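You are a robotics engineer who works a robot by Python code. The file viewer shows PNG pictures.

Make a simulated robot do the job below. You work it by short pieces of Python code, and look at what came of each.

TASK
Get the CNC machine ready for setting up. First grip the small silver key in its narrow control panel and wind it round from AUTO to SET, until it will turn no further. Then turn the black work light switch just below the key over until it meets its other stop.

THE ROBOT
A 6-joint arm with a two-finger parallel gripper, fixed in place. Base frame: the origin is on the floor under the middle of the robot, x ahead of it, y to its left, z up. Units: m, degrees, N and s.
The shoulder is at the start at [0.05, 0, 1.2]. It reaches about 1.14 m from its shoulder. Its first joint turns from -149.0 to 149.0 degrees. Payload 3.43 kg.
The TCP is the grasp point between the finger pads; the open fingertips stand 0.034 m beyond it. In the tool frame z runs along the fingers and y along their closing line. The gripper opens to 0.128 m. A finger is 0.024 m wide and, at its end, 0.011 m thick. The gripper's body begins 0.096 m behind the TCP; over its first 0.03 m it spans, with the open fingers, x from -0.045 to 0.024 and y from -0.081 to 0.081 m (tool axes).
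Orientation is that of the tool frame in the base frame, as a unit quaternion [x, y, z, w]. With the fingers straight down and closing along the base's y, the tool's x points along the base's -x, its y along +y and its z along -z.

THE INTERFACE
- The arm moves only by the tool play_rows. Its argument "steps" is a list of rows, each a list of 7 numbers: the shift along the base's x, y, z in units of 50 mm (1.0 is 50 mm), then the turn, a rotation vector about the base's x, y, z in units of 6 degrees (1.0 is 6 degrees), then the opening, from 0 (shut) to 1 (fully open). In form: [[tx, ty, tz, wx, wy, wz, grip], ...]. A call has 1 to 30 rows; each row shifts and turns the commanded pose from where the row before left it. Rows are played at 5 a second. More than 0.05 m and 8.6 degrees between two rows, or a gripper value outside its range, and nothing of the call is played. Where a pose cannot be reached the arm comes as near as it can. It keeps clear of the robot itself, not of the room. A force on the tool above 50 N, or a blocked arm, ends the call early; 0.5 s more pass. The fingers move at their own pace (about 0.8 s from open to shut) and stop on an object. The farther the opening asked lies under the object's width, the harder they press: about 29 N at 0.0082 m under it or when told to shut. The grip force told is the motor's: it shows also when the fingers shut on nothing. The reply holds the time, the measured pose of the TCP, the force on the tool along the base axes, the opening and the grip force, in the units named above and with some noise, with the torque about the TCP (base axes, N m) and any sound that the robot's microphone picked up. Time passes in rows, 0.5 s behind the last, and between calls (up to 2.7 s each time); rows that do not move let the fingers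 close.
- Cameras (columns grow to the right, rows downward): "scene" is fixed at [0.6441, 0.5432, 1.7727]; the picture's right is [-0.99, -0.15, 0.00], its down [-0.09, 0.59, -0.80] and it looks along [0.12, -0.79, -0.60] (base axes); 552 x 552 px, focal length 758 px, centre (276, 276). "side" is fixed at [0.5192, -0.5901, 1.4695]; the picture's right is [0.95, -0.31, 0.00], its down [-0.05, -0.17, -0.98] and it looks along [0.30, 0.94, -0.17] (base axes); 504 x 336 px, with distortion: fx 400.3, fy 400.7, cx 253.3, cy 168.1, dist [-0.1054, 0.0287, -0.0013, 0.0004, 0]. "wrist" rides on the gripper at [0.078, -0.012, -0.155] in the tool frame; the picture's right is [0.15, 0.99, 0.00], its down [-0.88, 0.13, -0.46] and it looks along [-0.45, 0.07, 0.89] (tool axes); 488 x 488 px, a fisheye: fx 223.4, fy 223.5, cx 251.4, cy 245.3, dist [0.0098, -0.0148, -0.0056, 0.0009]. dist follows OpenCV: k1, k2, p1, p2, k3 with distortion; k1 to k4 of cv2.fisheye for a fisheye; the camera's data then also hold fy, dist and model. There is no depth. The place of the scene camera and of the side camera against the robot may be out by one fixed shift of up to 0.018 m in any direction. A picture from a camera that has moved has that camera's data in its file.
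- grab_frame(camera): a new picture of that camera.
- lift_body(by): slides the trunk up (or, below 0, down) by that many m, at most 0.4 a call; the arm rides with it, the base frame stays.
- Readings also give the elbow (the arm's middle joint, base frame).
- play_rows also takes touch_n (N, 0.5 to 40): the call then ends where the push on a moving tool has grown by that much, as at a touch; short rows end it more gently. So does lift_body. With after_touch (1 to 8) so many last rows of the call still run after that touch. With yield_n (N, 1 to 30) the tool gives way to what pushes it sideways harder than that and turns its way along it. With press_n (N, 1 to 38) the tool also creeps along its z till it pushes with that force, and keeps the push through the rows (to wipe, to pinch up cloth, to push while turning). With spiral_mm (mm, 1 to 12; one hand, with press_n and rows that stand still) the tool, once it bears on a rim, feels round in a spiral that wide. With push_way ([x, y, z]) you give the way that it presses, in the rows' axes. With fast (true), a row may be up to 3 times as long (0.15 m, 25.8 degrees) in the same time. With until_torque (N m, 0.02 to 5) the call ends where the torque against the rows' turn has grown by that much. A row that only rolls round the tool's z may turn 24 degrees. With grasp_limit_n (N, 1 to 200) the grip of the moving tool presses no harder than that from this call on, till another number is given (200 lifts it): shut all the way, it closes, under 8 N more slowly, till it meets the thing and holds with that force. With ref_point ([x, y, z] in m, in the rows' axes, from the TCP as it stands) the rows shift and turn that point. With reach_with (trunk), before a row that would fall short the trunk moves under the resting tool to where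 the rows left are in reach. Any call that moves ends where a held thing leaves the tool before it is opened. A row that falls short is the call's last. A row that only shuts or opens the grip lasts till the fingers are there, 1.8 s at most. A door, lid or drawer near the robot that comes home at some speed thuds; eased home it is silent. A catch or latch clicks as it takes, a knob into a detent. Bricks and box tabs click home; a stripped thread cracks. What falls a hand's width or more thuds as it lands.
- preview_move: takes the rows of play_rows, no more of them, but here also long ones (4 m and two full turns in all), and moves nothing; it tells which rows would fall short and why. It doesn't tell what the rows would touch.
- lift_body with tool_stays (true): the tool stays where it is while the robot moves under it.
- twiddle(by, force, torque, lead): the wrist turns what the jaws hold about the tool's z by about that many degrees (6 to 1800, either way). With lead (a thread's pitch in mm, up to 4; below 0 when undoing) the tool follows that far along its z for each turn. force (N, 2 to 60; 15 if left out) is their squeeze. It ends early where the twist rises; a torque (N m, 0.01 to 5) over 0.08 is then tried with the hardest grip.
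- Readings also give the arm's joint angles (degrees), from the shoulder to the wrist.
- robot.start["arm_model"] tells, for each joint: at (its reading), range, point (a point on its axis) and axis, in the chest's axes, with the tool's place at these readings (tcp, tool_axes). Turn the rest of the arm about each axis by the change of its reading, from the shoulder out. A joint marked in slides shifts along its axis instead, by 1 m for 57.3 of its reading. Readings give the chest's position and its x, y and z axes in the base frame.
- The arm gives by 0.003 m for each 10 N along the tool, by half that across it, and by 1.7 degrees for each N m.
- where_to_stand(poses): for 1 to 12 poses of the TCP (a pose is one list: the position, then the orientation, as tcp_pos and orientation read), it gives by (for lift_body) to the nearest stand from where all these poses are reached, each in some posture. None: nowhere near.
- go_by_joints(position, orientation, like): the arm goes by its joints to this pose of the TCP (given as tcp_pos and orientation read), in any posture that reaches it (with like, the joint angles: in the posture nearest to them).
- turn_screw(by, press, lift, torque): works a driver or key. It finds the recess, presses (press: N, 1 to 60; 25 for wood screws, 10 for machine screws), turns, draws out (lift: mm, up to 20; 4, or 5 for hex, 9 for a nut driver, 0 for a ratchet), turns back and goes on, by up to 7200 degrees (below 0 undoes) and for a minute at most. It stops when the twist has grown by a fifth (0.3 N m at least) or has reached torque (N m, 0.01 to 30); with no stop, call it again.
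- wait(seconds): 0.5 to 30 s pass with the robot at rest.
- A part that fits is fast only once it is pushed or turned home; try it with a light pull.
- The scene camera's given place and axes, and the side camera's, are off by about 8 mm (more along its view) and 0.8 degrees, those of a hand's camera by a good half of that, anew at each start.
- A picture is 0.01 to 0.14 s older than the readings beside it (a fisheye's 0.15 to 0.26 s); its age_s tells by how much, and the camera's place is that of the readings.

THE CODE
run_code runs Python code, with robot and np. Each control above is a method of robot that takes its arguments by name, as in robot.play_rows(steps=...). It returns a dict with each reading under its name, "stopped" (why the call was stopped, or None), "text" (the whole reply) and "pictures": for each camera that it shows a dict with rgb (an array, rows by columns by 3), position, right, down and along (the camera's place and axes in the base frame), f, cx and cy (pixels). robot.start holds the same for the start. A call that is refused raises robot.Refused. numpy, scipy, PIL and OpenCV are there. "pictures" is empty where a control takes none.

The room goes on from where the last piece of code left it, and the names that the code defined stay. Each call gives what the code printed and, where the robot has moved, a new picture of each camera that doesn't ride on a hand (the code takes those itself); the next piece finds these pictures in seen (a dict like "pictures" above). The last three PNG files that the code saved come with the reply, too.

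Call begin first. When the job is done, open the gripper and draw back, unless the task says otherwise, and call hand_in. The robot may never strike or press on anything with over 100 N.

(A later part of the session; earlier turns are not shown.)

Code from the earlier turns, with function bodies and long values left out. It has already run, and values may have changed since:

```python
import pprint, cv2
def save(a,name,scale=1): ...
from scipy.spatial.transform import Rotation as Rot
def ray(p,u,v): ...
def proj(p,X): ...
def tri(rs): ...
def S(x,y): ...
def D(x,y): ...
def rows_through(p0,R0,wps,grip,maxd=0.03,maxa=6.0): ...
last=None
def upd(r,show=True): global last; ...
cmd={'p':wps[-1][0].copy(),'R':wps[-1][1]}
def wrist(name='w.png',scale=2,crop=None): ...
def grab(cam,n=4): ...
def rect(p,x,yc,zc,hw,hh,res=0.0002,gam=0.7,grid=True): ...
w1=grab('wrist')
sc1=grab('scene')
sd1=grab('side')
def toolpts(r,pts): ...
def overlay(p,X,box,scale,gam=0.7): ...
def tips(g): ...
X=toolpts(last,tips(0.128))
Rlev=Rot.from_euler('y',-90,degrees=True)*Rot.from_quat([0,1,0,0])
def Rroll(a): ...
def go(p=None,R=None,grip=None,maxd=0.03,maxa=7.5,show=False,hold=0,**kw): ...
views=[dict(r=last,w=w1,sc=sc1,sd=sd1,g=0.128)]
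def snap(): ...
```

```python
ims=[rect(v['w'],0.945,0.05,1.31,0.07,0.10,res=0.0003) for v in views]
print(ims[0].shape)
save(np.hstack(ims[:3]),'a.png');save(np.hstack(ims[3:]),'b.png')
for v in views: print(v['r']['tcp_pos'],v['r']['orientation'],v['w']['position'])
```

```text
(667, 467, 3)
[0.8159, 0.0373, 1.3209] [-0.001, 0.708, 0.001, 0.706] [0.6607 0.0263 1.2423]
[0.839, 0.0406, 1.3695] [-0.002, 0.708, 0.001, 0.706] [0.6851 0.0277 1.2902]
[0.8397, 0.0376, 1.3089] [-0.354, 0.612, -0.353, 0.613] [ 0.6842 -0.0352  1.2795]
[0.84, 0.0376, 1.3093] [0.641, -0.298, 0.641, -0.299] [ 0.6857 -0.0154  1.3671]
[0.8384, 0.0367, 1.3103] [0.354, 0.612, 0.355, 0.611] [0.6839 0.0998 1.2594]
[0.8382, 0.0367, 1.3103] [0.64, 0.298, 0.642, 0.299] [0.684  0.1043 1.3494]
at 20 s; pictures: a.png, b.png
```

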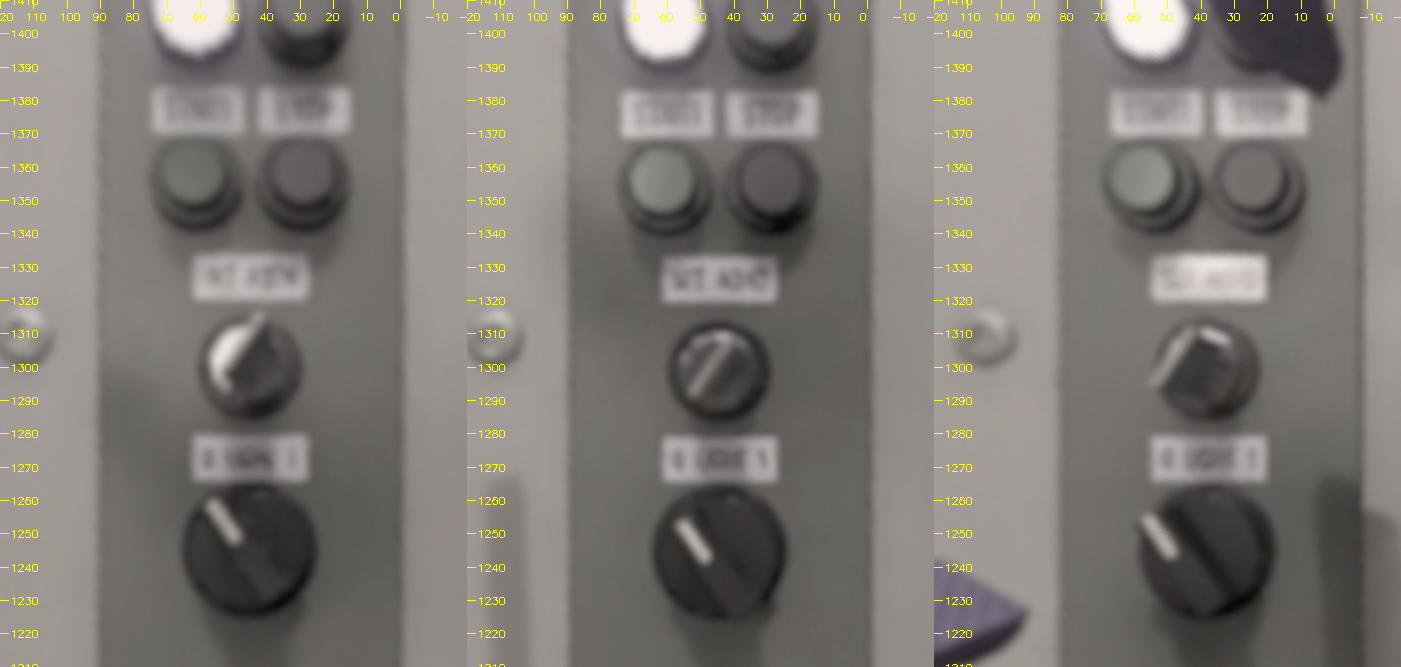

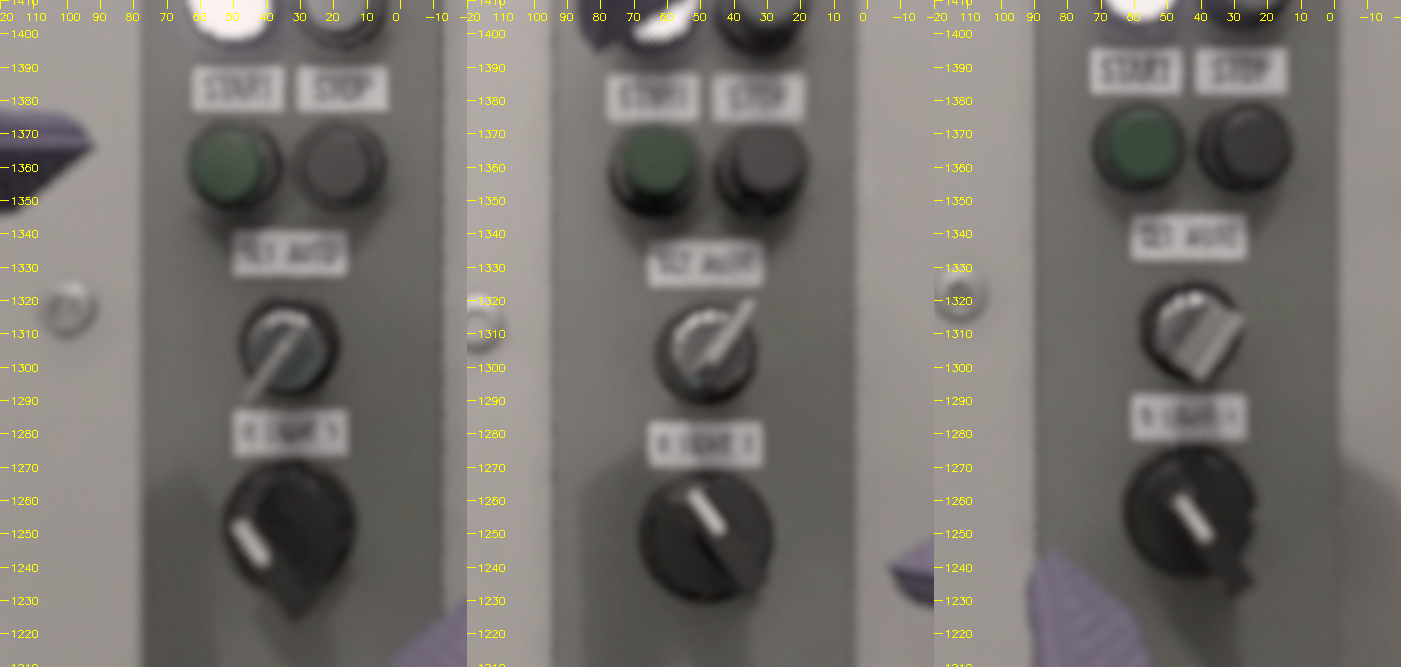

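```python
from scipy.optimize import least_squares
obs0={
0:dict(START=(198,111),STOP=(304,111),SA=(250.5,277),LI=(250.5,458),kr=(250,369),sr=(250,551),k1=(260,314),m1=(210,502),m2=(238,541)),
1:dict(START=(667,113),STOP=(772,114),SA=(719.5,279),LI=(720,459),screw=(495,337),kr=(719,371),sr=(720,552),k1=(729,340),k2=(691,395),m1=(680,521),m2=(708,561)),
2:dict(START=(1157,112),STOP=(1262,112.5),SA=(1209,278),LI=(1208.5,458.5),screw=(986,338),kr=(1208,370),sr=(1207,551),k1=(1191,330),k2=(1153,384),m1=(1147,516),m2=(1175,556)),
3:dict(START=(238,88.5),STOP=(342.5,89),SA=(290,253.5),LI=(290,433),screw=(68,309),kr=(289,346),sr=(289,526),k2=(246,399),m1=(238,522),m2=(266,563)),
4:dict(START=(653.5,98),STOP=(758.5,98),SA=(706,264),LI=(706,444.5),kr=(706,356),sr=(706,536),k1=(752,301),k2=(711,359),m1=(693,491),m2=(722,532)),
5:dict(START=(1137,71),STOP=(1241.5,71),SA=(1189,237),LI=(1189,417),screw=(959,294),kr=(1191,331),sr=(1189,511),k1=(1240,315),k2=(1200,376),m1=(1179,497),m2=(1209,540))}
obs=[]
for i,d in obs0.items():
    for n,(c,r_) in d.items():
        c-=467*(i%3)
        obs.append((i,n,proj(views[i]['w'],[0.945,0.12-c*0.0003,1.41-r_*0.0003])[0]))
names=sorted({o[1] for o in obs})
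def corr(p,x):
    B=np.stack([p['right'],p['down'],p['along']],1)
    B2=B@Rot.from_rotvec(x[3:6]).as_matrix()
    q=dict(p);q['position']=p['position']+B@x[:3];q['right'],q['down'],q['along']=B2.T;return q
ft=np.array([[.012,-.064,.034],[-.012,-.064,.034],[.012,.064,.034],[-.012,.064,.034]])
ftuv=np.array([(225,188),(220,325),(1057,310),(1022,435)])/6+[150,170]-0.5+0.5/6
def res(x,wf):
    L=dict(zip(names,x[6:].reshape(-1,3)));out=[]
    for i,n,uv in obs: out+=list((proj(corr(views[i]['w'],x),L[n])[0]-uv)/0.4)
    out+=list(wf*(proj(corr(views[0]['w'],x),toolpts(views[0]['r'],ft))-ftuv).ravel())
    out+=list(x[:3]/0.005)+list(x[3:6]/np.radians(0.5))
    return np.array(out)
for wf in (0,1):
    x0=np.r_[np.zeros(6),np.tile([0.94,0.04,1.3],len(names))]
    so=least_squares(res,x0,args=(wf,),x_scale=0.001)
    xw=so.x[:6];L=dict(zip(names,so.x[6:].reshape(-1,3)))
    print(wf,xw[:3],np.degrees(xw[3:]),np.sqrt(np.mean(so.fun**2)))
    cov=np.linalg.inv(so.jac.T@so.jac); sdv=np.sqrt(np.diag(cov))[6:].reshape(-1,3)
    for n,e in zip(names,sdv):print(n,L[n],e)
    print(proj(corr(views[0]['w'],xw),toolpts(views[0]['r'],ft))-ftuv)
```

```text
0 [-0.0037  0.0094  0.0008] [ 0.7786 -0.0674 -0.2353] 1.0584911911494554
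LI [0.9456 0.0408 1.2778] [0.005  0.0002 0.0002]
SA [0.9454 0.041  1.3325] [0.005  0.0002 0.0002]
START [0.9457 0.057  1.3827] [0.005  0.0003 0.0004]
STOP [0.9456 0.0251 1.3827] [0.005  0.0003 0.0004]
k1 [0.908  0.0362 1.3126] [0.005  0.0002 0.0002]
k2 [0.9099 0.046  1.2978] [0.005  0.0002 0.0002]
kr [0.944  0.0409 1.3044] [0.005  0.0002 0.0002]
m1 [0.9166 0.0498 1.2632] [0.005  0.0002 0.0003]
m2 [0.9156 0.0421 1.2524] [0.005  0.0003 0.0003]
screw [0.9502 0.1105 1.3147] [0.0051 0.0005 0.0003]
sr [0.9448 0.0409 1.2497] [0.005  0.0003 0.0003]
[[ 0.5614 -1.1644]
 [ 0.2836  0.3097]
 [-1.6845 -1.3325]
 [-2.3631  0.4603]]
1 [-0.004   0.0087  0.0028] [ 0.8394 -0.0255 -0.1803] 1.0856293441298017
LI [0.9476 0.0409 1.2778] [0.0016 0.0002 0.0002]
SA [0.9475 0.041  1.3324] [0.0016 0.0002 0.0002]
START [0.9478 0.0569 1.3827] [0.0016 0.0003 0.0004]
STOP [0.9477 0.0251 1.3827] [0.0016 0.0003 0.0004]
k1 [0.91   0.0361 1.3126] [0.0014 0.0002 0.0002]
k2 [0.9119 0.046  1.2978] [0.0013 0.0002 0.0002]
kr [0.9461 0.0409 1.3044] [0.0015 0.0002 0.0002]
m1 [0.9186 0.0499 1.2633] [0.0013 0.0002 0.0003]
m2 [0.9176 0.0421 1.2525] [0.0013 0.0003 0.0003]
screw [0.9523 0.1105 1.3147] [0.0019 0.0005 0.0003]
sr [0.9469 0.0409 1.2498] [0.0016 0.0003 0.0003]
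[[-0.0256 -0.6111]
 [-0.2713  1.0996]
 [-0.9254 -0.6989]
 [-1.6824  1.2848]]
at 20 s; pictures: none, as the robot has not moved
```

```python
KY,KZ=0.041,1.305
go((0.84,KY,KZ),Rroll(35),grip=0.022/0.128)
go((0.866,KY,KZ),maxd=0.01,touch_n=5)
def look(X=None):
    v=snap(); wc=corr(v['w'],xw)
    print(v['r']['tcp_pos'],v['r']['grip_width'],v['r']['wrist_force'],v['r']['torque'])
    save(overlay(wc,X,(190,150,330,290),7),'a.png')
    save(np.hstack([overlay(v['sc'],None,(10,250,160,400),5),overlay(v['sd'],None,(310,135,385,210+0),10)]),'b.png')
    return v
v=look(np.array([L['k1'],L['k2']]))
```

```text
pos [0.8391, 0.041, 1.3047] err [-0.9  0.  -0.3] [-0.2 -0.2  0. ] F [0.1, 0.0, -0.3] T [0.02, -0.01, -0.02] w 0.0224 0.0 [-4.2, 100.8, 0.0, 2.0, -21.8, -11.4, 56.2]
pos [0.8649, 0.0405, 1.3039] err [-1.1 -0.5 -1.1] [ 0.1 -0.2  0.1] F [0.4, -0.2, -0.3] T [0.01, -0.02, 0.05] w 0.0224 0.0 [-4.0, 100.3, 0.0, 3.5, -21.9, -10.8, 56.5]
[0.8645, 0.0405, 1.304] 0.0224 [-0.2, -0.1, 0.2] [0.04, -0.02, 0.0]
at 25 s; pictures: scene, side, a.png, b.png
```

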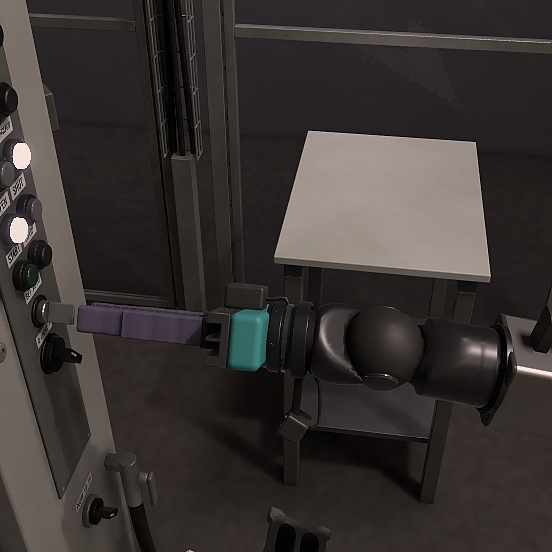

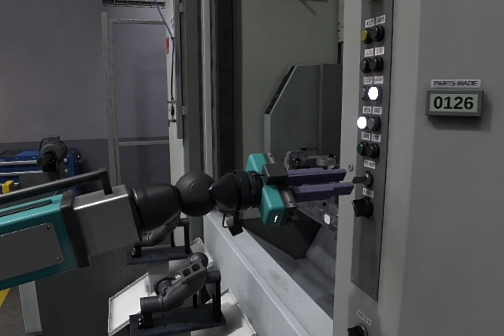

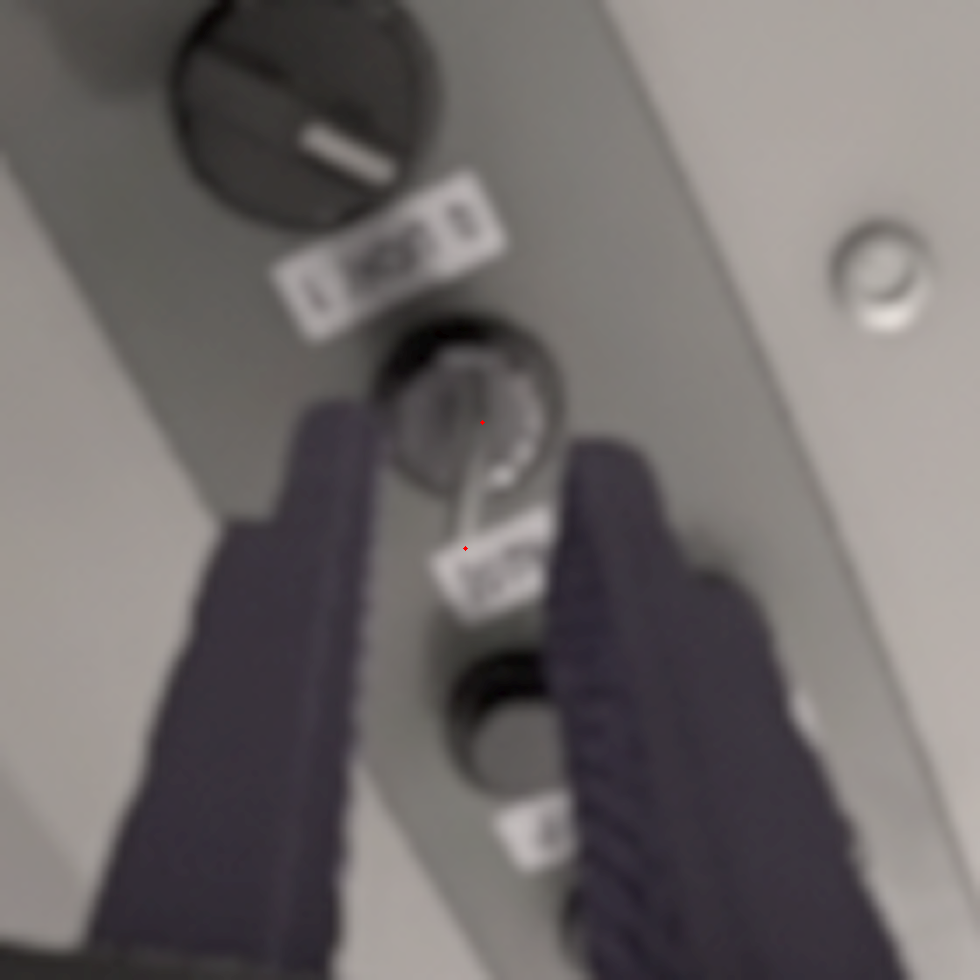

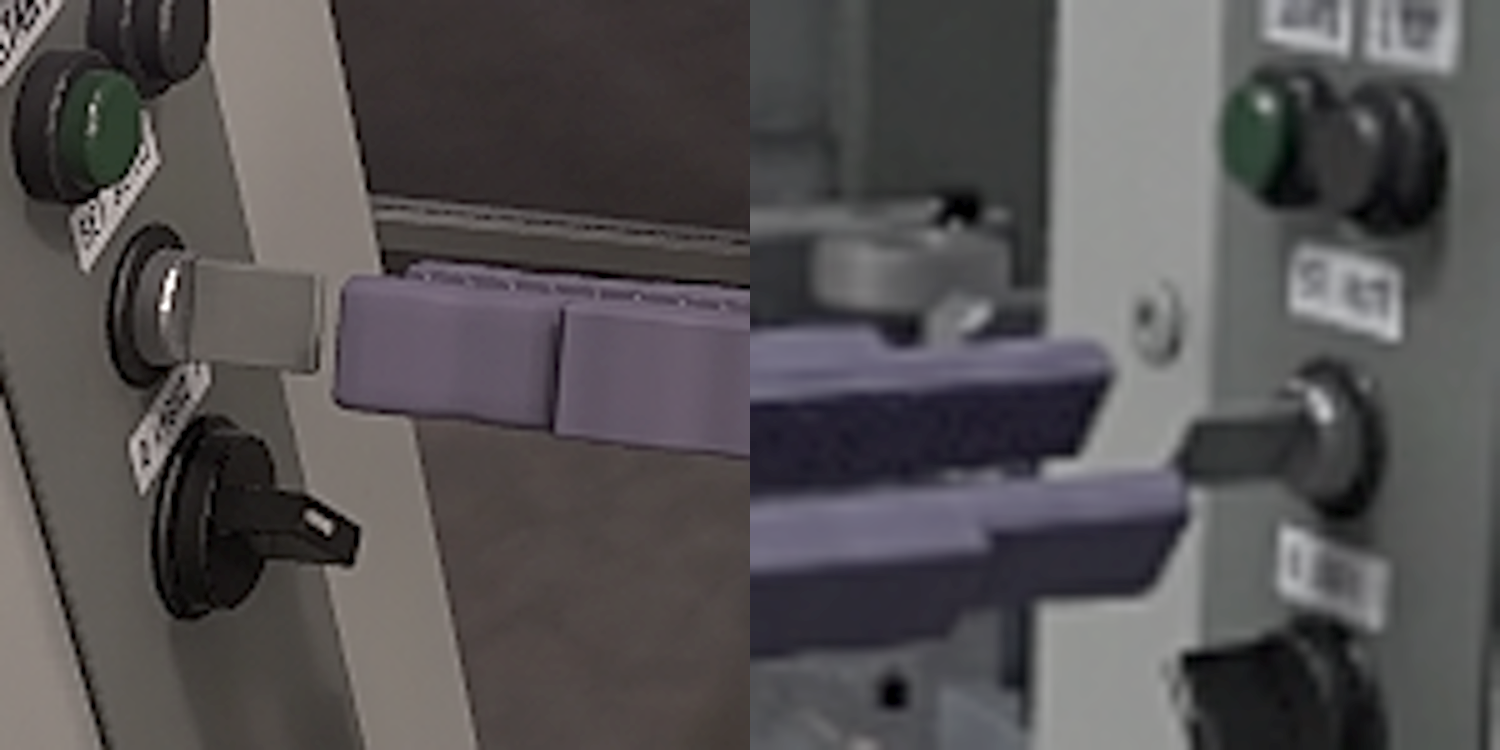

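```python
go((0.897,KY+0.0004,KZ+0.0008),maxd=0.004,touch_n=4)
v=look(np.array([L['k1'],L['k2']]))
```

```text
pos [0.8958, 0.0399, 1.3038] err [-1.2 -1.5 -2. ] [ 0.1 -0.2 -0.1] F [0.3, -0.2, -0.1] T [-0.01, 0.0, 0.01] w 0.0224 0.1 [-3.8, 99.8, 0.0, 5.2, -21.6, -10.3, 56.3]
[0.8972, 0.0401, 1.3056] 0.0224 [0.3, 1.0, 0.2] [0.0, -0.01, 0.01]
at 27 s; pictures: scene, side, a.png, b.png
```

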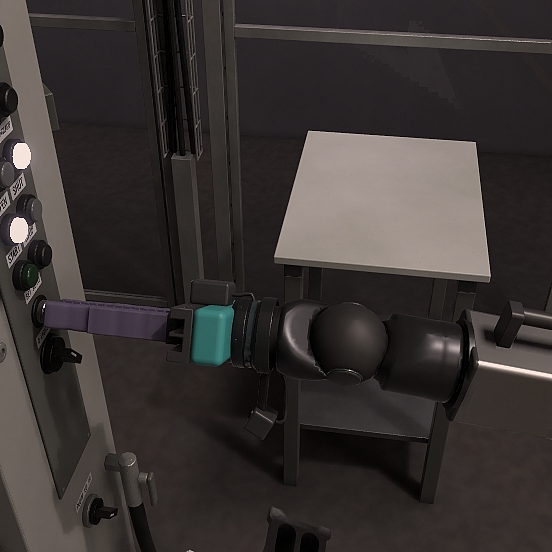

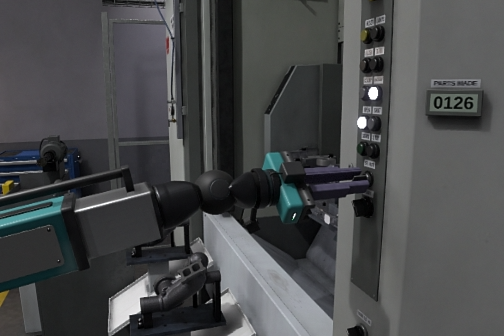

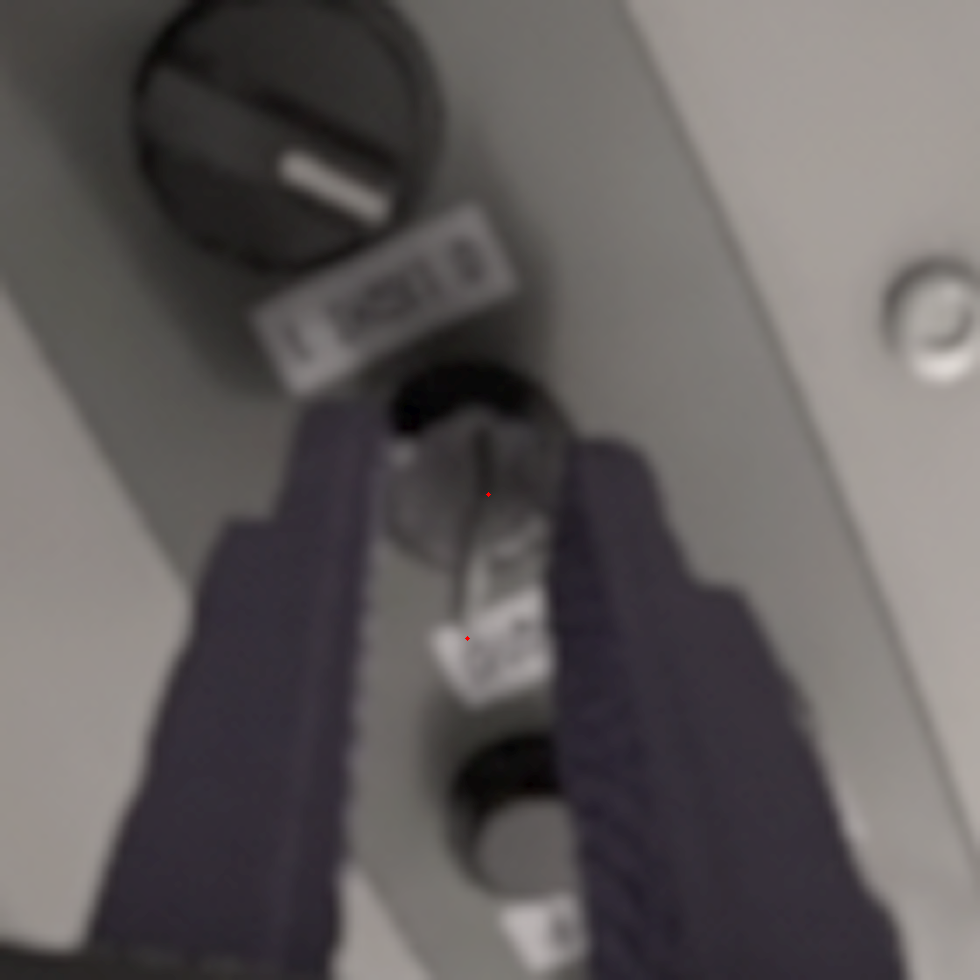

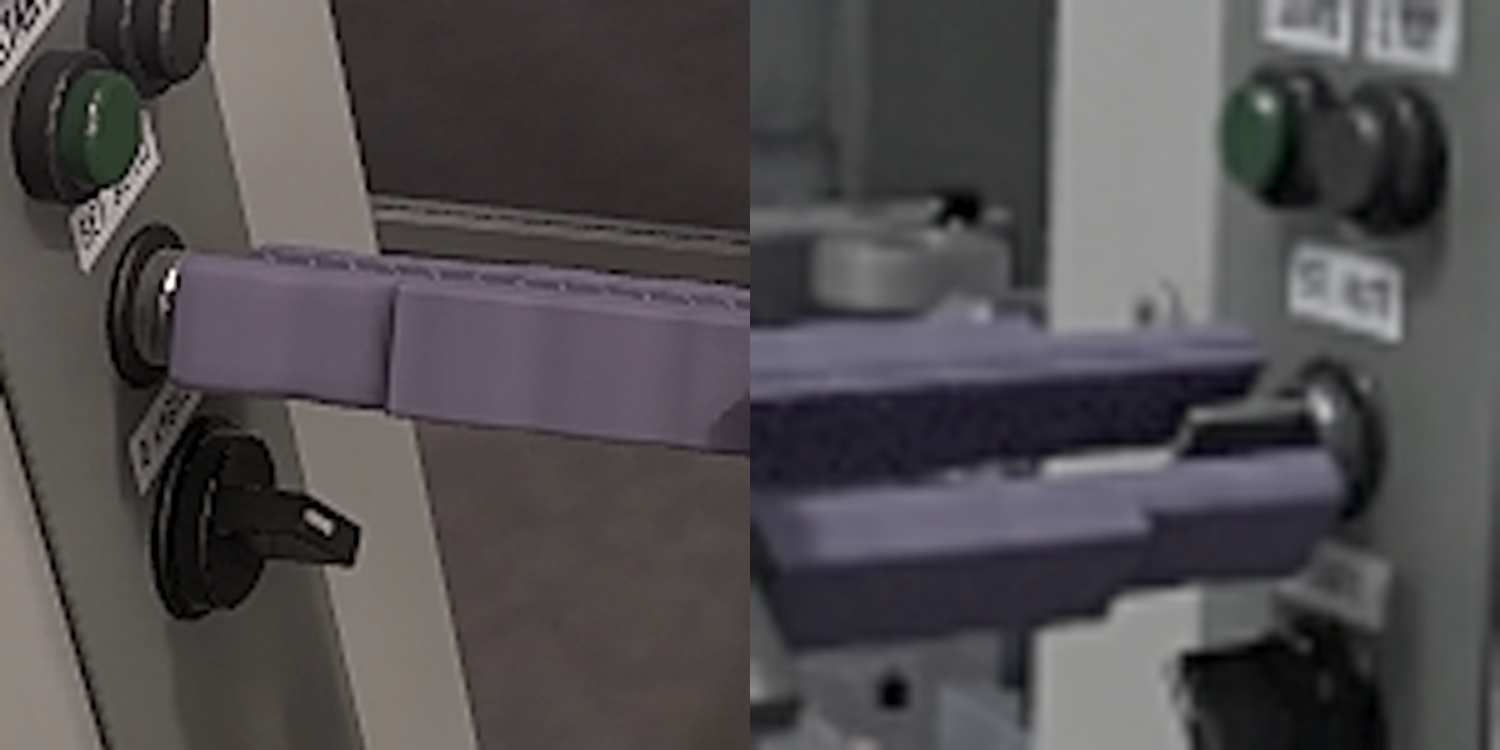

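```python
go((0.897,KY+0.0009,KZ+0.0004),grip=0.008/0.128,hold=2)
r=go(grip=0.0,hold=4,show=True)
v=look()
```

```text
pos [0.8981, 0.0425, 1.3042] err [ 1.1  0.6 -1.2] [-0.  -0.3  0. ] F [0.3, 0.9, 0.5] T [-0.04, -0.01, -0.01] w 0.0089 0.1 [-3.9, 99.8, 0.0, 5.2, -22.1, -10.3, 56.8]
time: 29.9
tcp_pos: [0.8981, 0.0429, 1.3044]
orientation: [0.212, 0.673, 0.214, 0.675]
wrist_force: [0.8, 3.3, 0.9]
mean force: [0.14, 1.0, 0.82]
torque: [-0.04, 0.2, 0.09]
grip_width: 0.0031
gripper_force: 28.9
joint angles: [-4.0, 99.8, 0.0, 5.2, -22.5, -10.5, 57.2]
elbow: [0.5527, 0.0329, 1.286]
joints allow a turn about the tool's z of: [120.0, -230.0]
trunk travel left (down, up): [-0.675, 0.035]
chest position: [0.0011, 0.0006, 1.2008]
chest axes: [[1.0, 0.0, 0.0001], [0.0, 1.0, -0.0002], [-0.0001, 0.0002, 1.0]]
pos [0.8981, 0.0429, 1.3044] err [ 1.1  1.  -1. ] [ 0.1 -0.2  0.1] F [0.8, 3.3, 0.9] T [-0.04, 0.2, 0.09] w 0.0031 28.9 [-4.0, 99.8, 0.0, 5.2, -22.5, -10.5, 57.2]
[0.8981, 0.0429, 1.3044] 0.0031 [0.1, 2.2, 1.2] [-0.04, 0.22, 0.14]
at 30 s; pictures: scene, side, a.png, b.png
```

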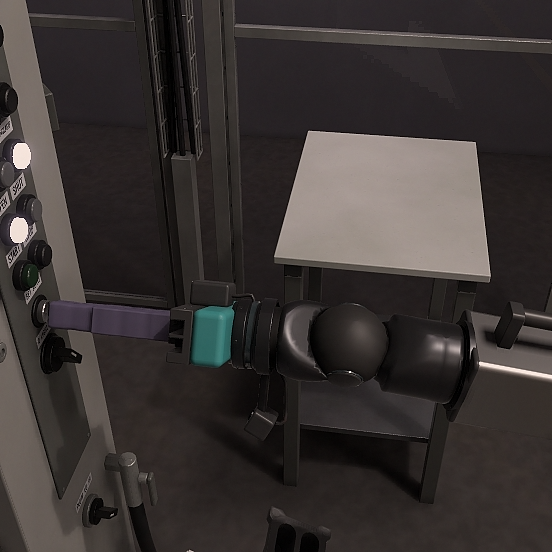

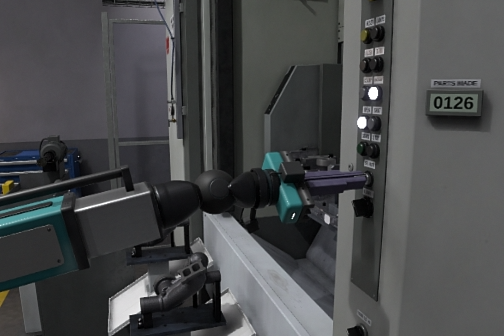

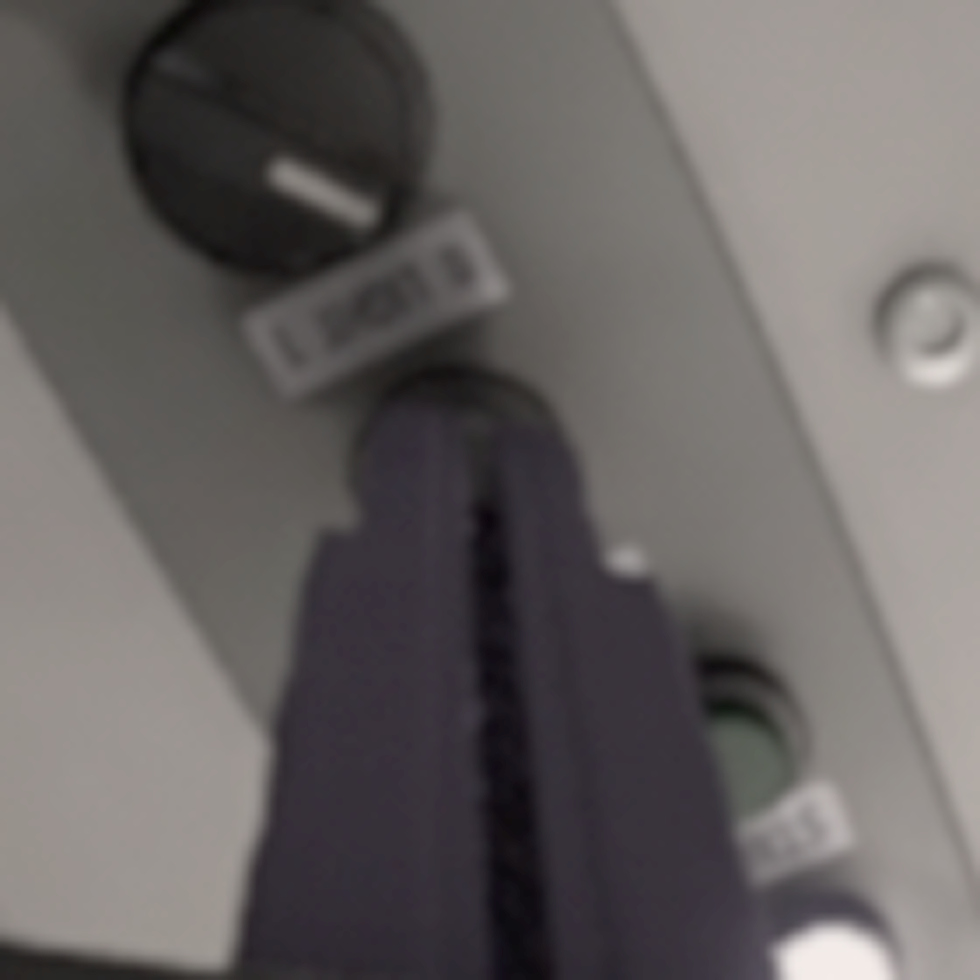

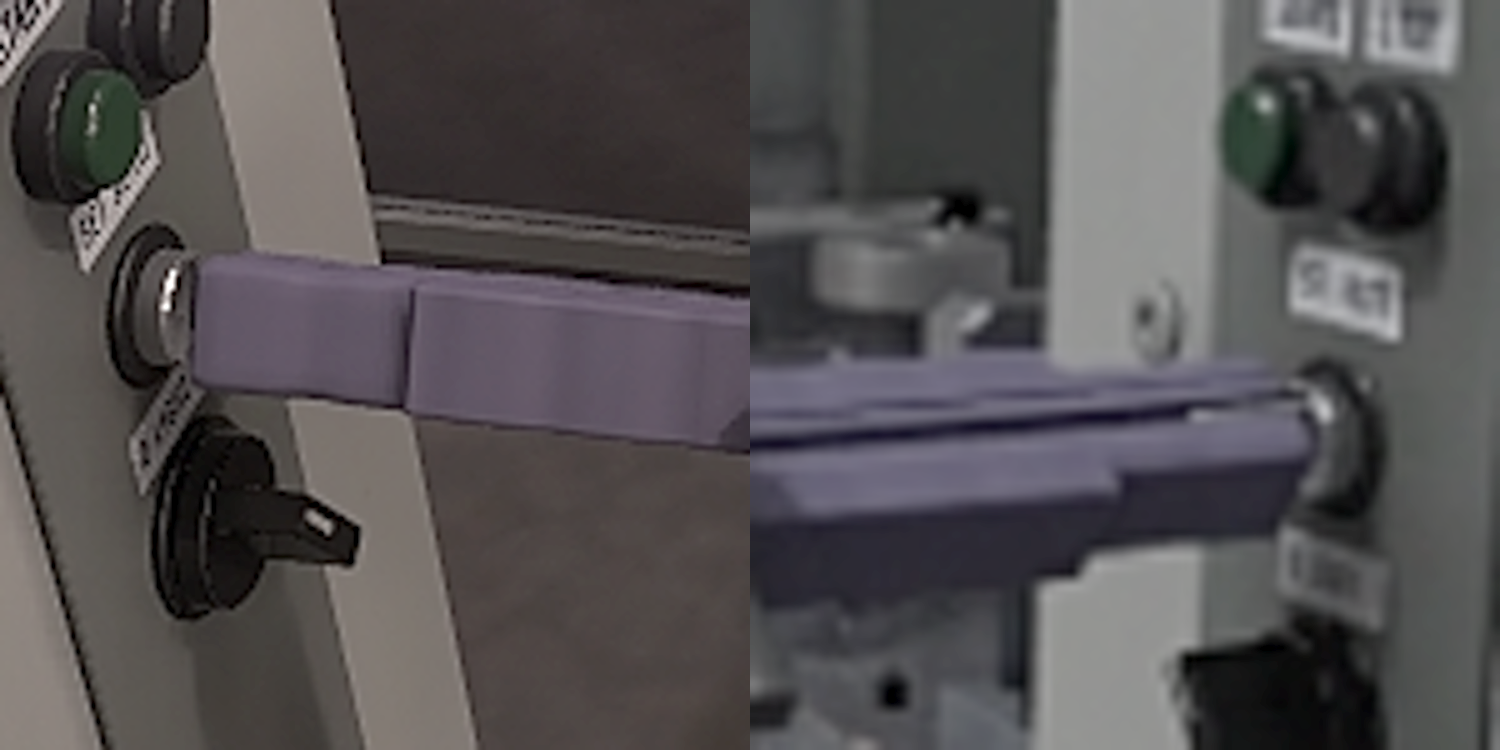

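```python
def roll_of(r): return np.degrees((Rot.from_quat(r['orientation'])*Rlev.inv()).as_rotvec()[0])
def turn(a,tq=0.3,maxa=1.5):
    r=go(R=Rroll(a),maxa=maxa,until_torque=tq)
    ex=[l for l in r['text'].split('\n') if not l.startswith(('time','tcp','orient','wrist_f','torque','grip','joint','elbow','trunk','chest'))]
    print('   roll %.1f'%roll_of(r),ex); return r
for a in (29,22,14,6):
    r=turn(a)
    if r['stopped'] or np.linalg.norm(r['wrist_force'])>12 or abs(r['torque'][0])>0.35: break
v=look()
```

```text
pos [0.8981, 0.0427, 1.3044] err [ 1.1  0.8 -1. ] [0.2 0.1 0. ] F [-1.1, 2.9, 0.2] T [0.05, -0.29, -0.17] w 0.0031 29.5 [-3.9, 99.9, 0.0, 5.2, -21.3, -10.7, 50.2]
   roll 29.2 []
pos [0.8981, 0.0426, 1.3043] err [ 1.1  0.7 -1.1] [ 0.2 -0.  -0. ] F [-0.4, 2.2, 1.3] T [0.01, 0.25, 0.02] w 0.0031 28.6 [-3.9, 99.9, 0.0, 5.2, -21.4, -10.6, 43.2]
   roll 22.2 []
pos [0.8981, 0.0425, 1.3043] err [ 1.1  0.6 -1.1] [ 0.  -0.   0.1] F [-0.8, 3.3, 0.2] T [0.02, 0.05, 0.01] w 0.0031 28.9 [-3.9, 99.9, 0.0, 5.2, -21.5, -10.6, 35.3]
   roll 14.0 []
pos [0.8981, 0.0423, 1.3043] err [ 1.1  0.4 -1.1] [ 0.2 -0.  -0. ] F [0.1, 0.4, 0.3] T [-0.02, 0.24, 0.18] w 0.0031 28.8 [-3.9, 99.9, 0.0, 5.2, -21.8, -10.6, 27.5]
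   roll 6.2 []
[0.8981, 0.0423, 1.3043] 0.0031 [-0.5, 0.8, 2.0] [-0.02, 0.34, 0.12]
at 36 s; pictures: scene, side, a.png, b.png
```

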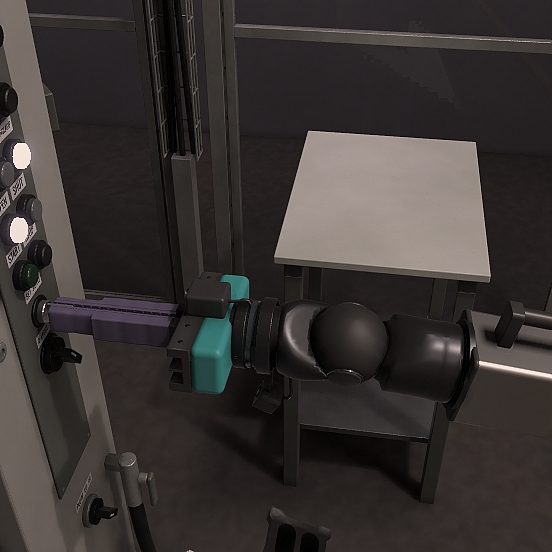

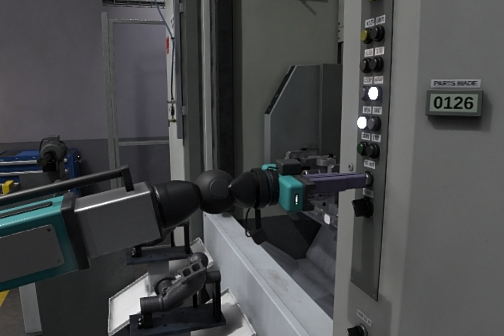

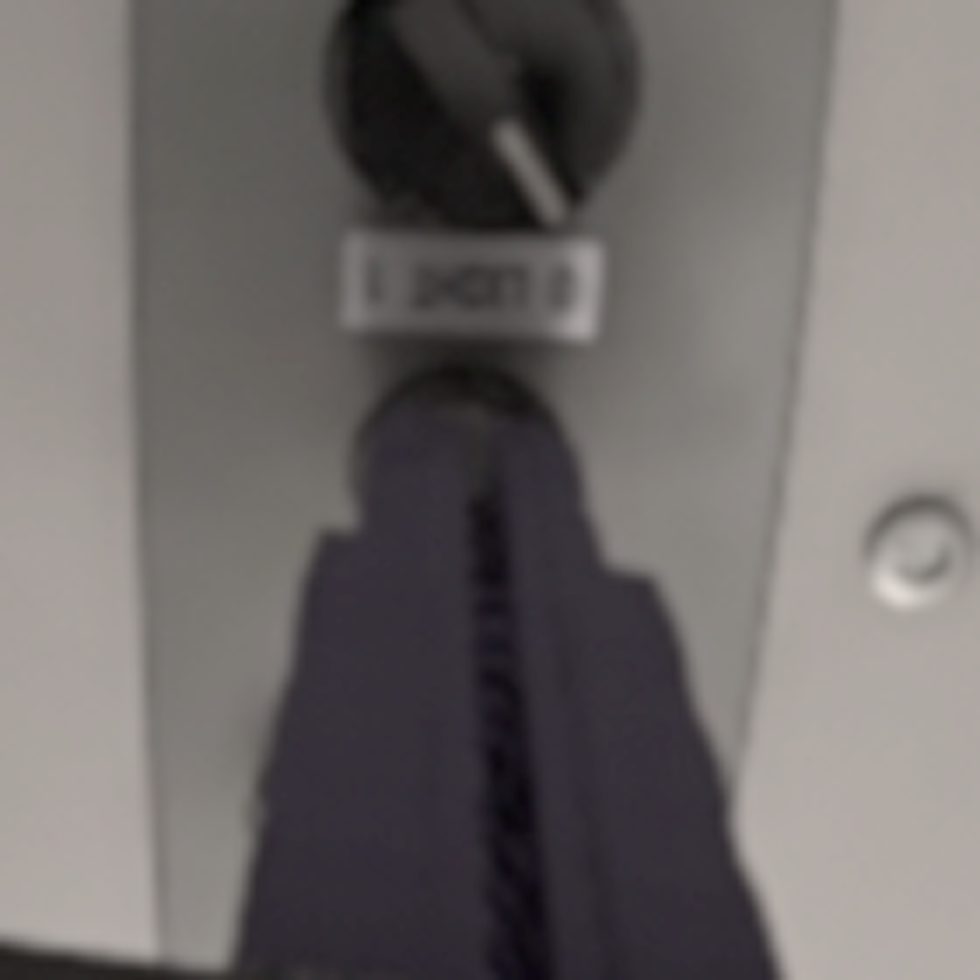

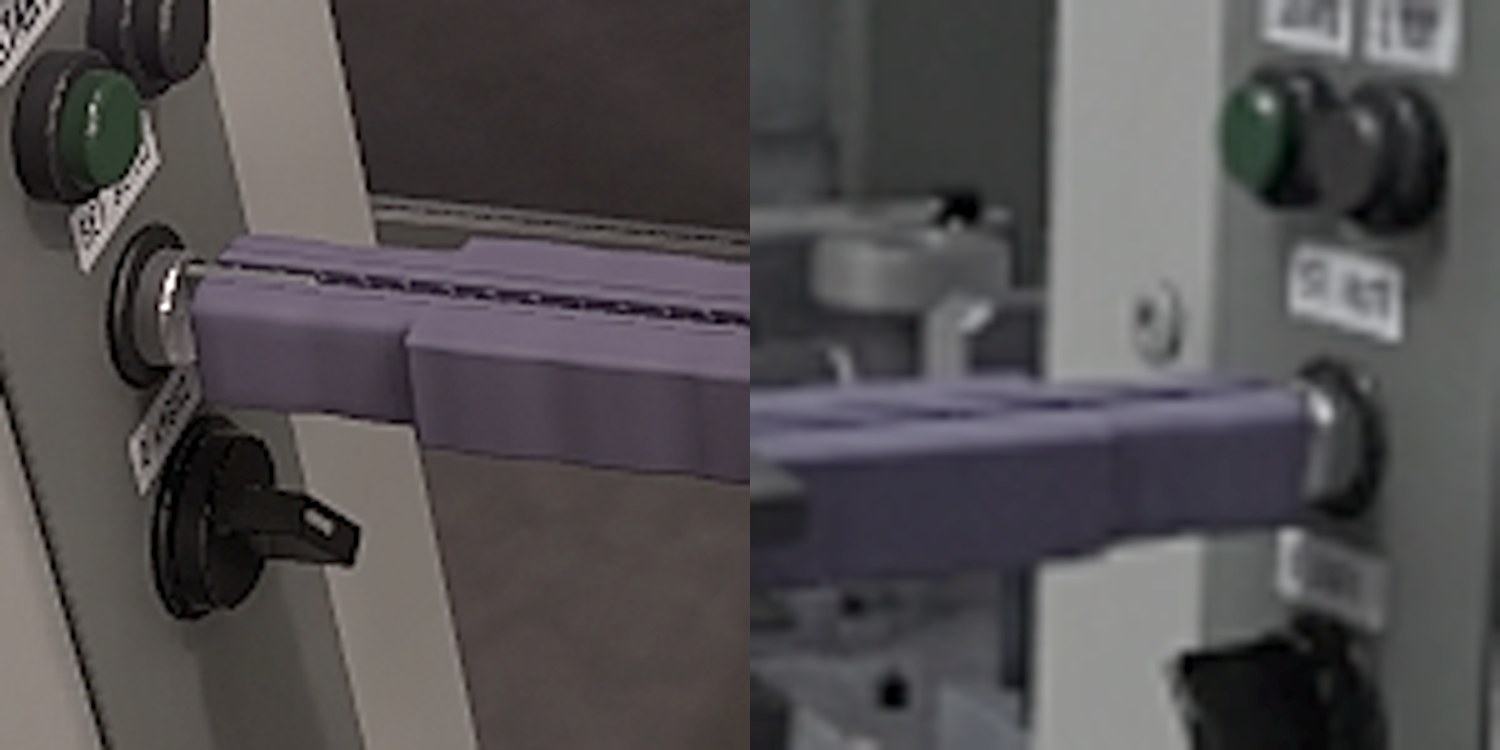

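```python
for a in (-6,-18,-28,-32,-35,-37,-39,-41,-44):
    r=turn(a,tq=0.2,maxa=1.5 if a>-30 else 0.7)
    if r['stopped'] or np.linalg.norm(r['wrist_force'])>12 or abs(r['torque'][0])>0.2: break
v=look()
```

```text
pos [0.8981, 0.0421, 1.3043] err [ 1.1  0.2 -1.1] [ 0.1 -0.  -0.1] F [-0.1, 2.4, 0.3] T [0.04, 0.05, 0.02] w 0.0031 28.6 [-3.8, 99.9, 0.0, 5.2, -21.2, -10.6, 15.0]
   roll -5.9 []
pos [0.8962, 0.0405, 1.3047] err [-0.8 -1.4 -0.7] [ 0.2 -0.1  0.1] F [0.7, -0.5, 1.9] T [0.01, 0.16, -0.03] w 0.0031 28.9 [-3.9, 99.9, 0.0, 5.2, -21.5, -10.6, 3.3]
   roll -17.8 []
pos [0.8962, 0.0403, 1.3048] err [-0.8 -1.6 -0.6] [-0.2 -0.   0. ] F [-2.0, -0.8, -0.5] T [-0.05, -0.03, 0.01] w 0.0031 29.8 [-3.9, 99.9, 0.0, 5.2, -21.4, -10.6, -7.1]
   roll -28.2 []
pos [0.8962, 0.0402, 1.3048] err [-0.8 -1.7 -0.6] [ 0.3 -0.1 -0.1] F [0.2, -1.0, 2.2] T [-0.02, 0.19, 0.04] w 0.0031 28.7 [-3.9, 99.9, 0.0, 5.2, -21.6, -10.6, -10.5]
   roll -31.7 []
pos [0.8962, 0.0402, 1.3049] err [-0.8 -1.7 -0.5] [ 0.4 -0.  -0.1] F [0.4, -0.5, -0.4] T [0.0, 0.07, 0.0] w 0.0031 29.4 [-3.9, 99.9, 0.0, 5.2, -21.5, -10.6, -13.5]
   roll -34.6 ['heard: click']
STOPPED stopped in row 3: the torque grew by the amount asked; the commanded pose is now the measured one
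pos [0.8962, 0.0401, 1.3049] err [-0.8 -1.8 -0.5] [ 2.   0.1 -0.1] F [0.1, -0.5, 0.8] T [0.02, 0.04, 0.0] w 0.0031 28.7 [-3.8, 99.9, 0.0, 5.2, -21.4, -10.6, -14.0]
   roll -35.0 ['stopped in row 3: the torque grew by the amount asked; the commanded pose is now the measured one']
[0.8962, 0.0401, 1.3049] 0.0031 [0.6, -1.1, 0.8] [0.05, 0.01, -0.01]
at 46 s; pictures: scene, side, a.png, b.png
```

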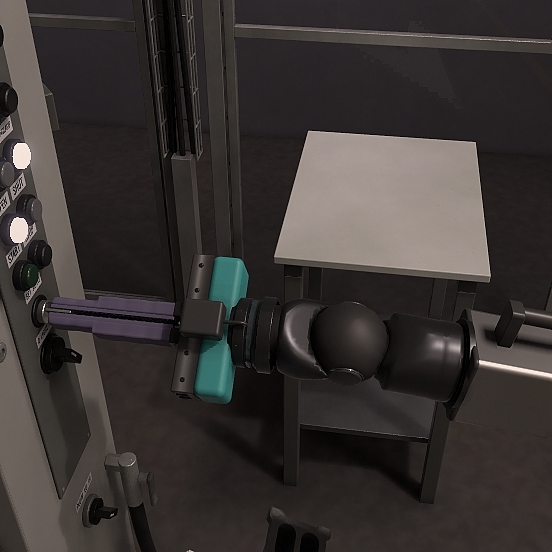

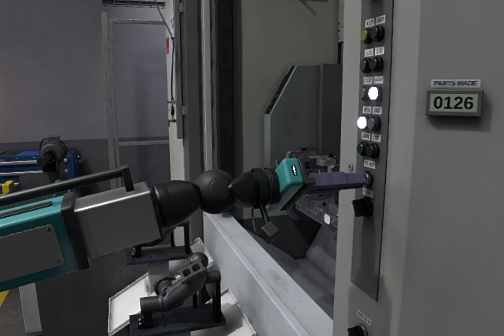

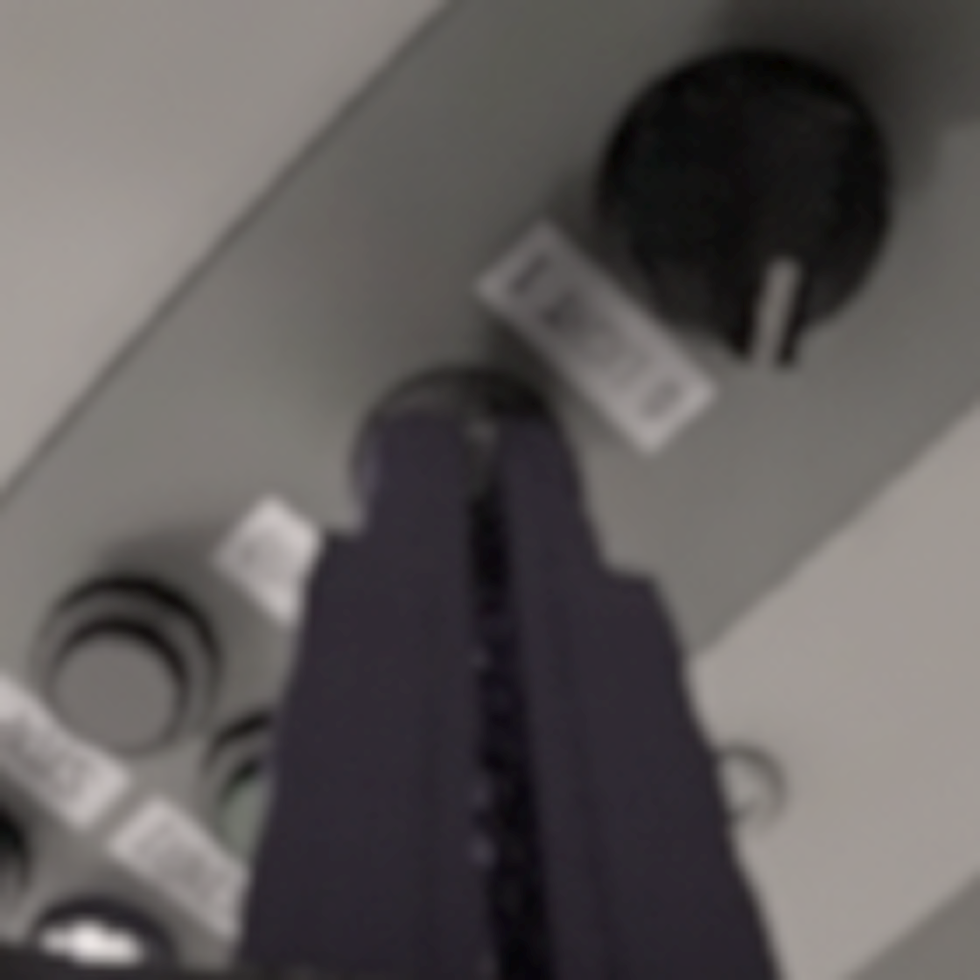

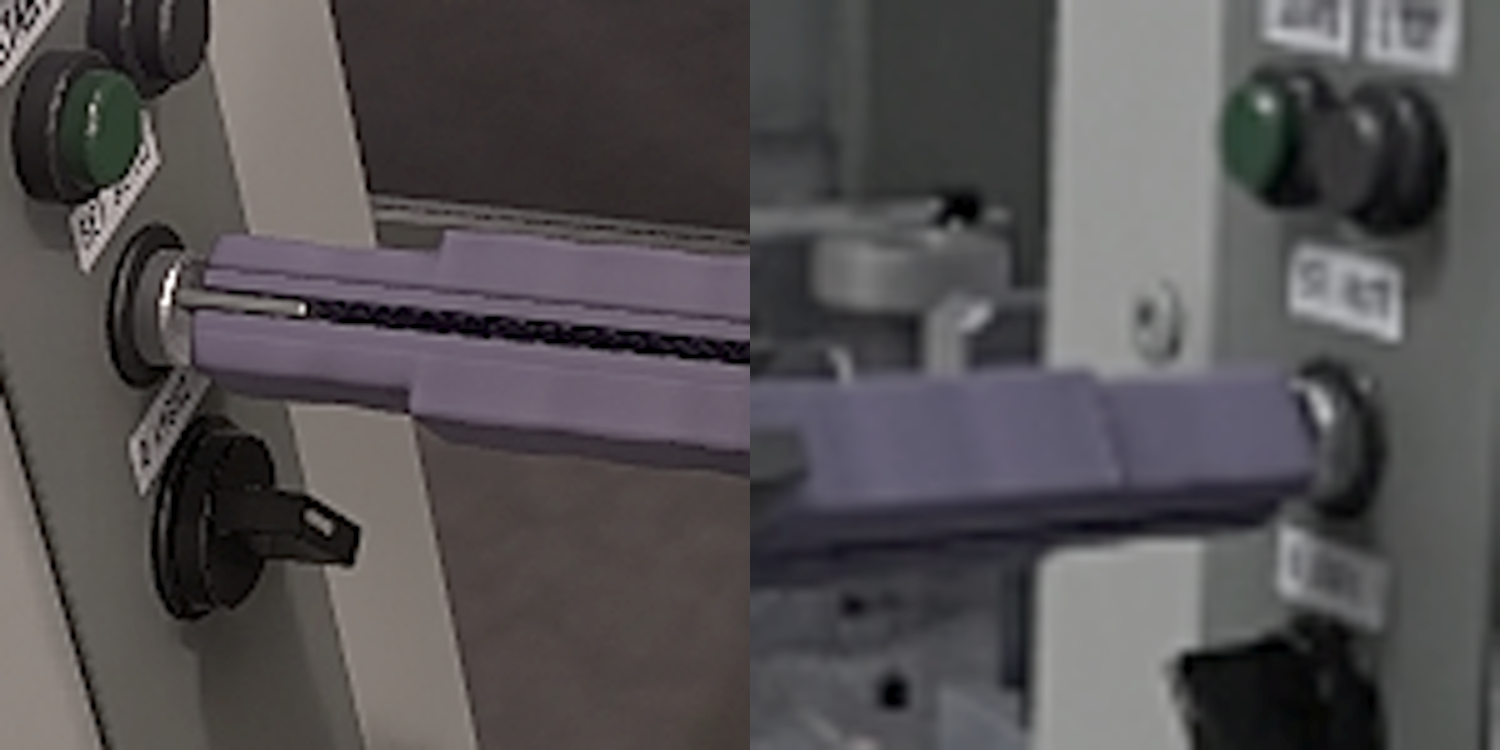

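```python
r=turn(-36.2,tq=0.35,maxa=0.4)
r=robot.wait(seconds=0.5);print(roll_of(r),r['torque'],r['grip_width'])
if abs(r['torque'][0])<0.2:
    r=turn(-38,tq=0.25,maxa=0.4)
```

```text
STOPPED stopped in row 4: the torque grew by the amount asked; the commanded pose is now the measured one
pos [0.8962, 0.0401, 1.3049] err [0. 0. 0.] [ 1.1 -0.1  0.1] F [0.0, -0.4, 0.7] T [0.1, -0.03, 0.04] w 0.0031 29.0 [-3.8, 99.9, 0.0, 5.2, -21.3, -10.6, -14.1]
   roll -35.1 ['stopped in row 4: the torque grew by the amount asked; the commanded pose is now the measured one']
-35.12835113862171 [0.08, 0.0, 0.0] 0.0031
STOPPED stopped in row 4: the torque grew by the amount asked; the commanded pose is now the measured one
pos [0.8962, 0.0401, 1.3049] err [0. 0. 0.] [ 2.9 -0.1  0.1] F [0.5, -0.5, 0.7] T [0.07, 0.06, 0.01] w 0.0031 29.0 [-3.8, 99.9, 0.0, 5.2, -21.4, -10.6, -14.0]
   roll -35.1 ['stopped in row 4: the torque grew by the amount asked; the commanded pose is now the measured one']
at 49 s; pictures: scene, side
```

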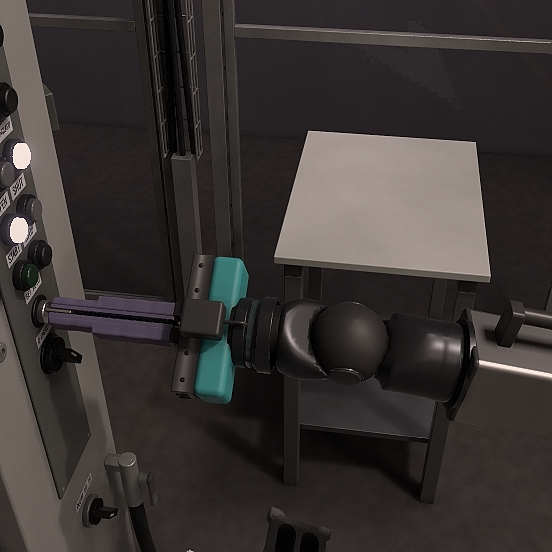

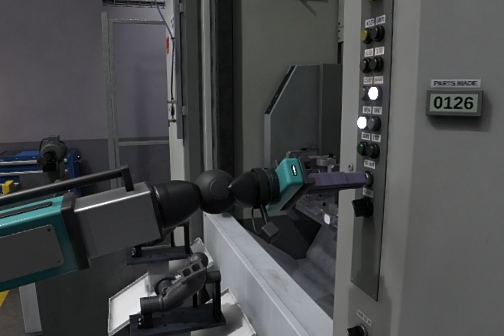

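```python
go(grip=0.028/0.128,hold=4)
go(cmd['p']+[-0.036,0,0],maxd=0.006)
SY,SZ=0.0413,1.2497
go((0.862,SY,SZ),Rroll(-35),maxd=0.012,hold=2)
v=look(np.array([L['m1'],L['m2']]))
save(rect(corr(v['w'],xw),0.915,0.041,1.285,0.04,0.07),'c.png')
```

```text
pos [0.8961, 0.0402, 1.3047] err [-0.1  0.1 -0.2] [0. 0. 0.] F [0.2, 0.1, -0.8] T [-0.02, -0.05, 0.02] w 0.0282 0.1 [-3.8, 99.9, 0.0, 5.2, -21.4, -10.6, -14.0]
pos [0.8613, 0.04, 1.3049] err [ 1.1 -0.1  0. ] [0. 0. 0.] F [0.8, -0.6, -0.2] T [0.01, -0.01, 0.0] w 0.0282 0.1 [-4.1, 100.4, 0.0, 3.2, -21.5, -11.2, -14.0]
pos [0.8634, 0.0408, 1.2511] err [ 1.4 -0.5  1.4] [-0.1 -0.2  0. ] F [0.3, 0.2, 0.3] T [0.01, 0.0, 0.0] w 0.0282 0.0 [-4.2, 95.0, 0.0, 3.0, -40.0, -6.4, 4.7]
[0.8635, 0.041, 1.2512] 0.0282 [0.3, -0.1, -0.1] [0.04, 0.06, 0.01]
at 54 s; pictures: scene, side, a.png, b.png, c.png
```

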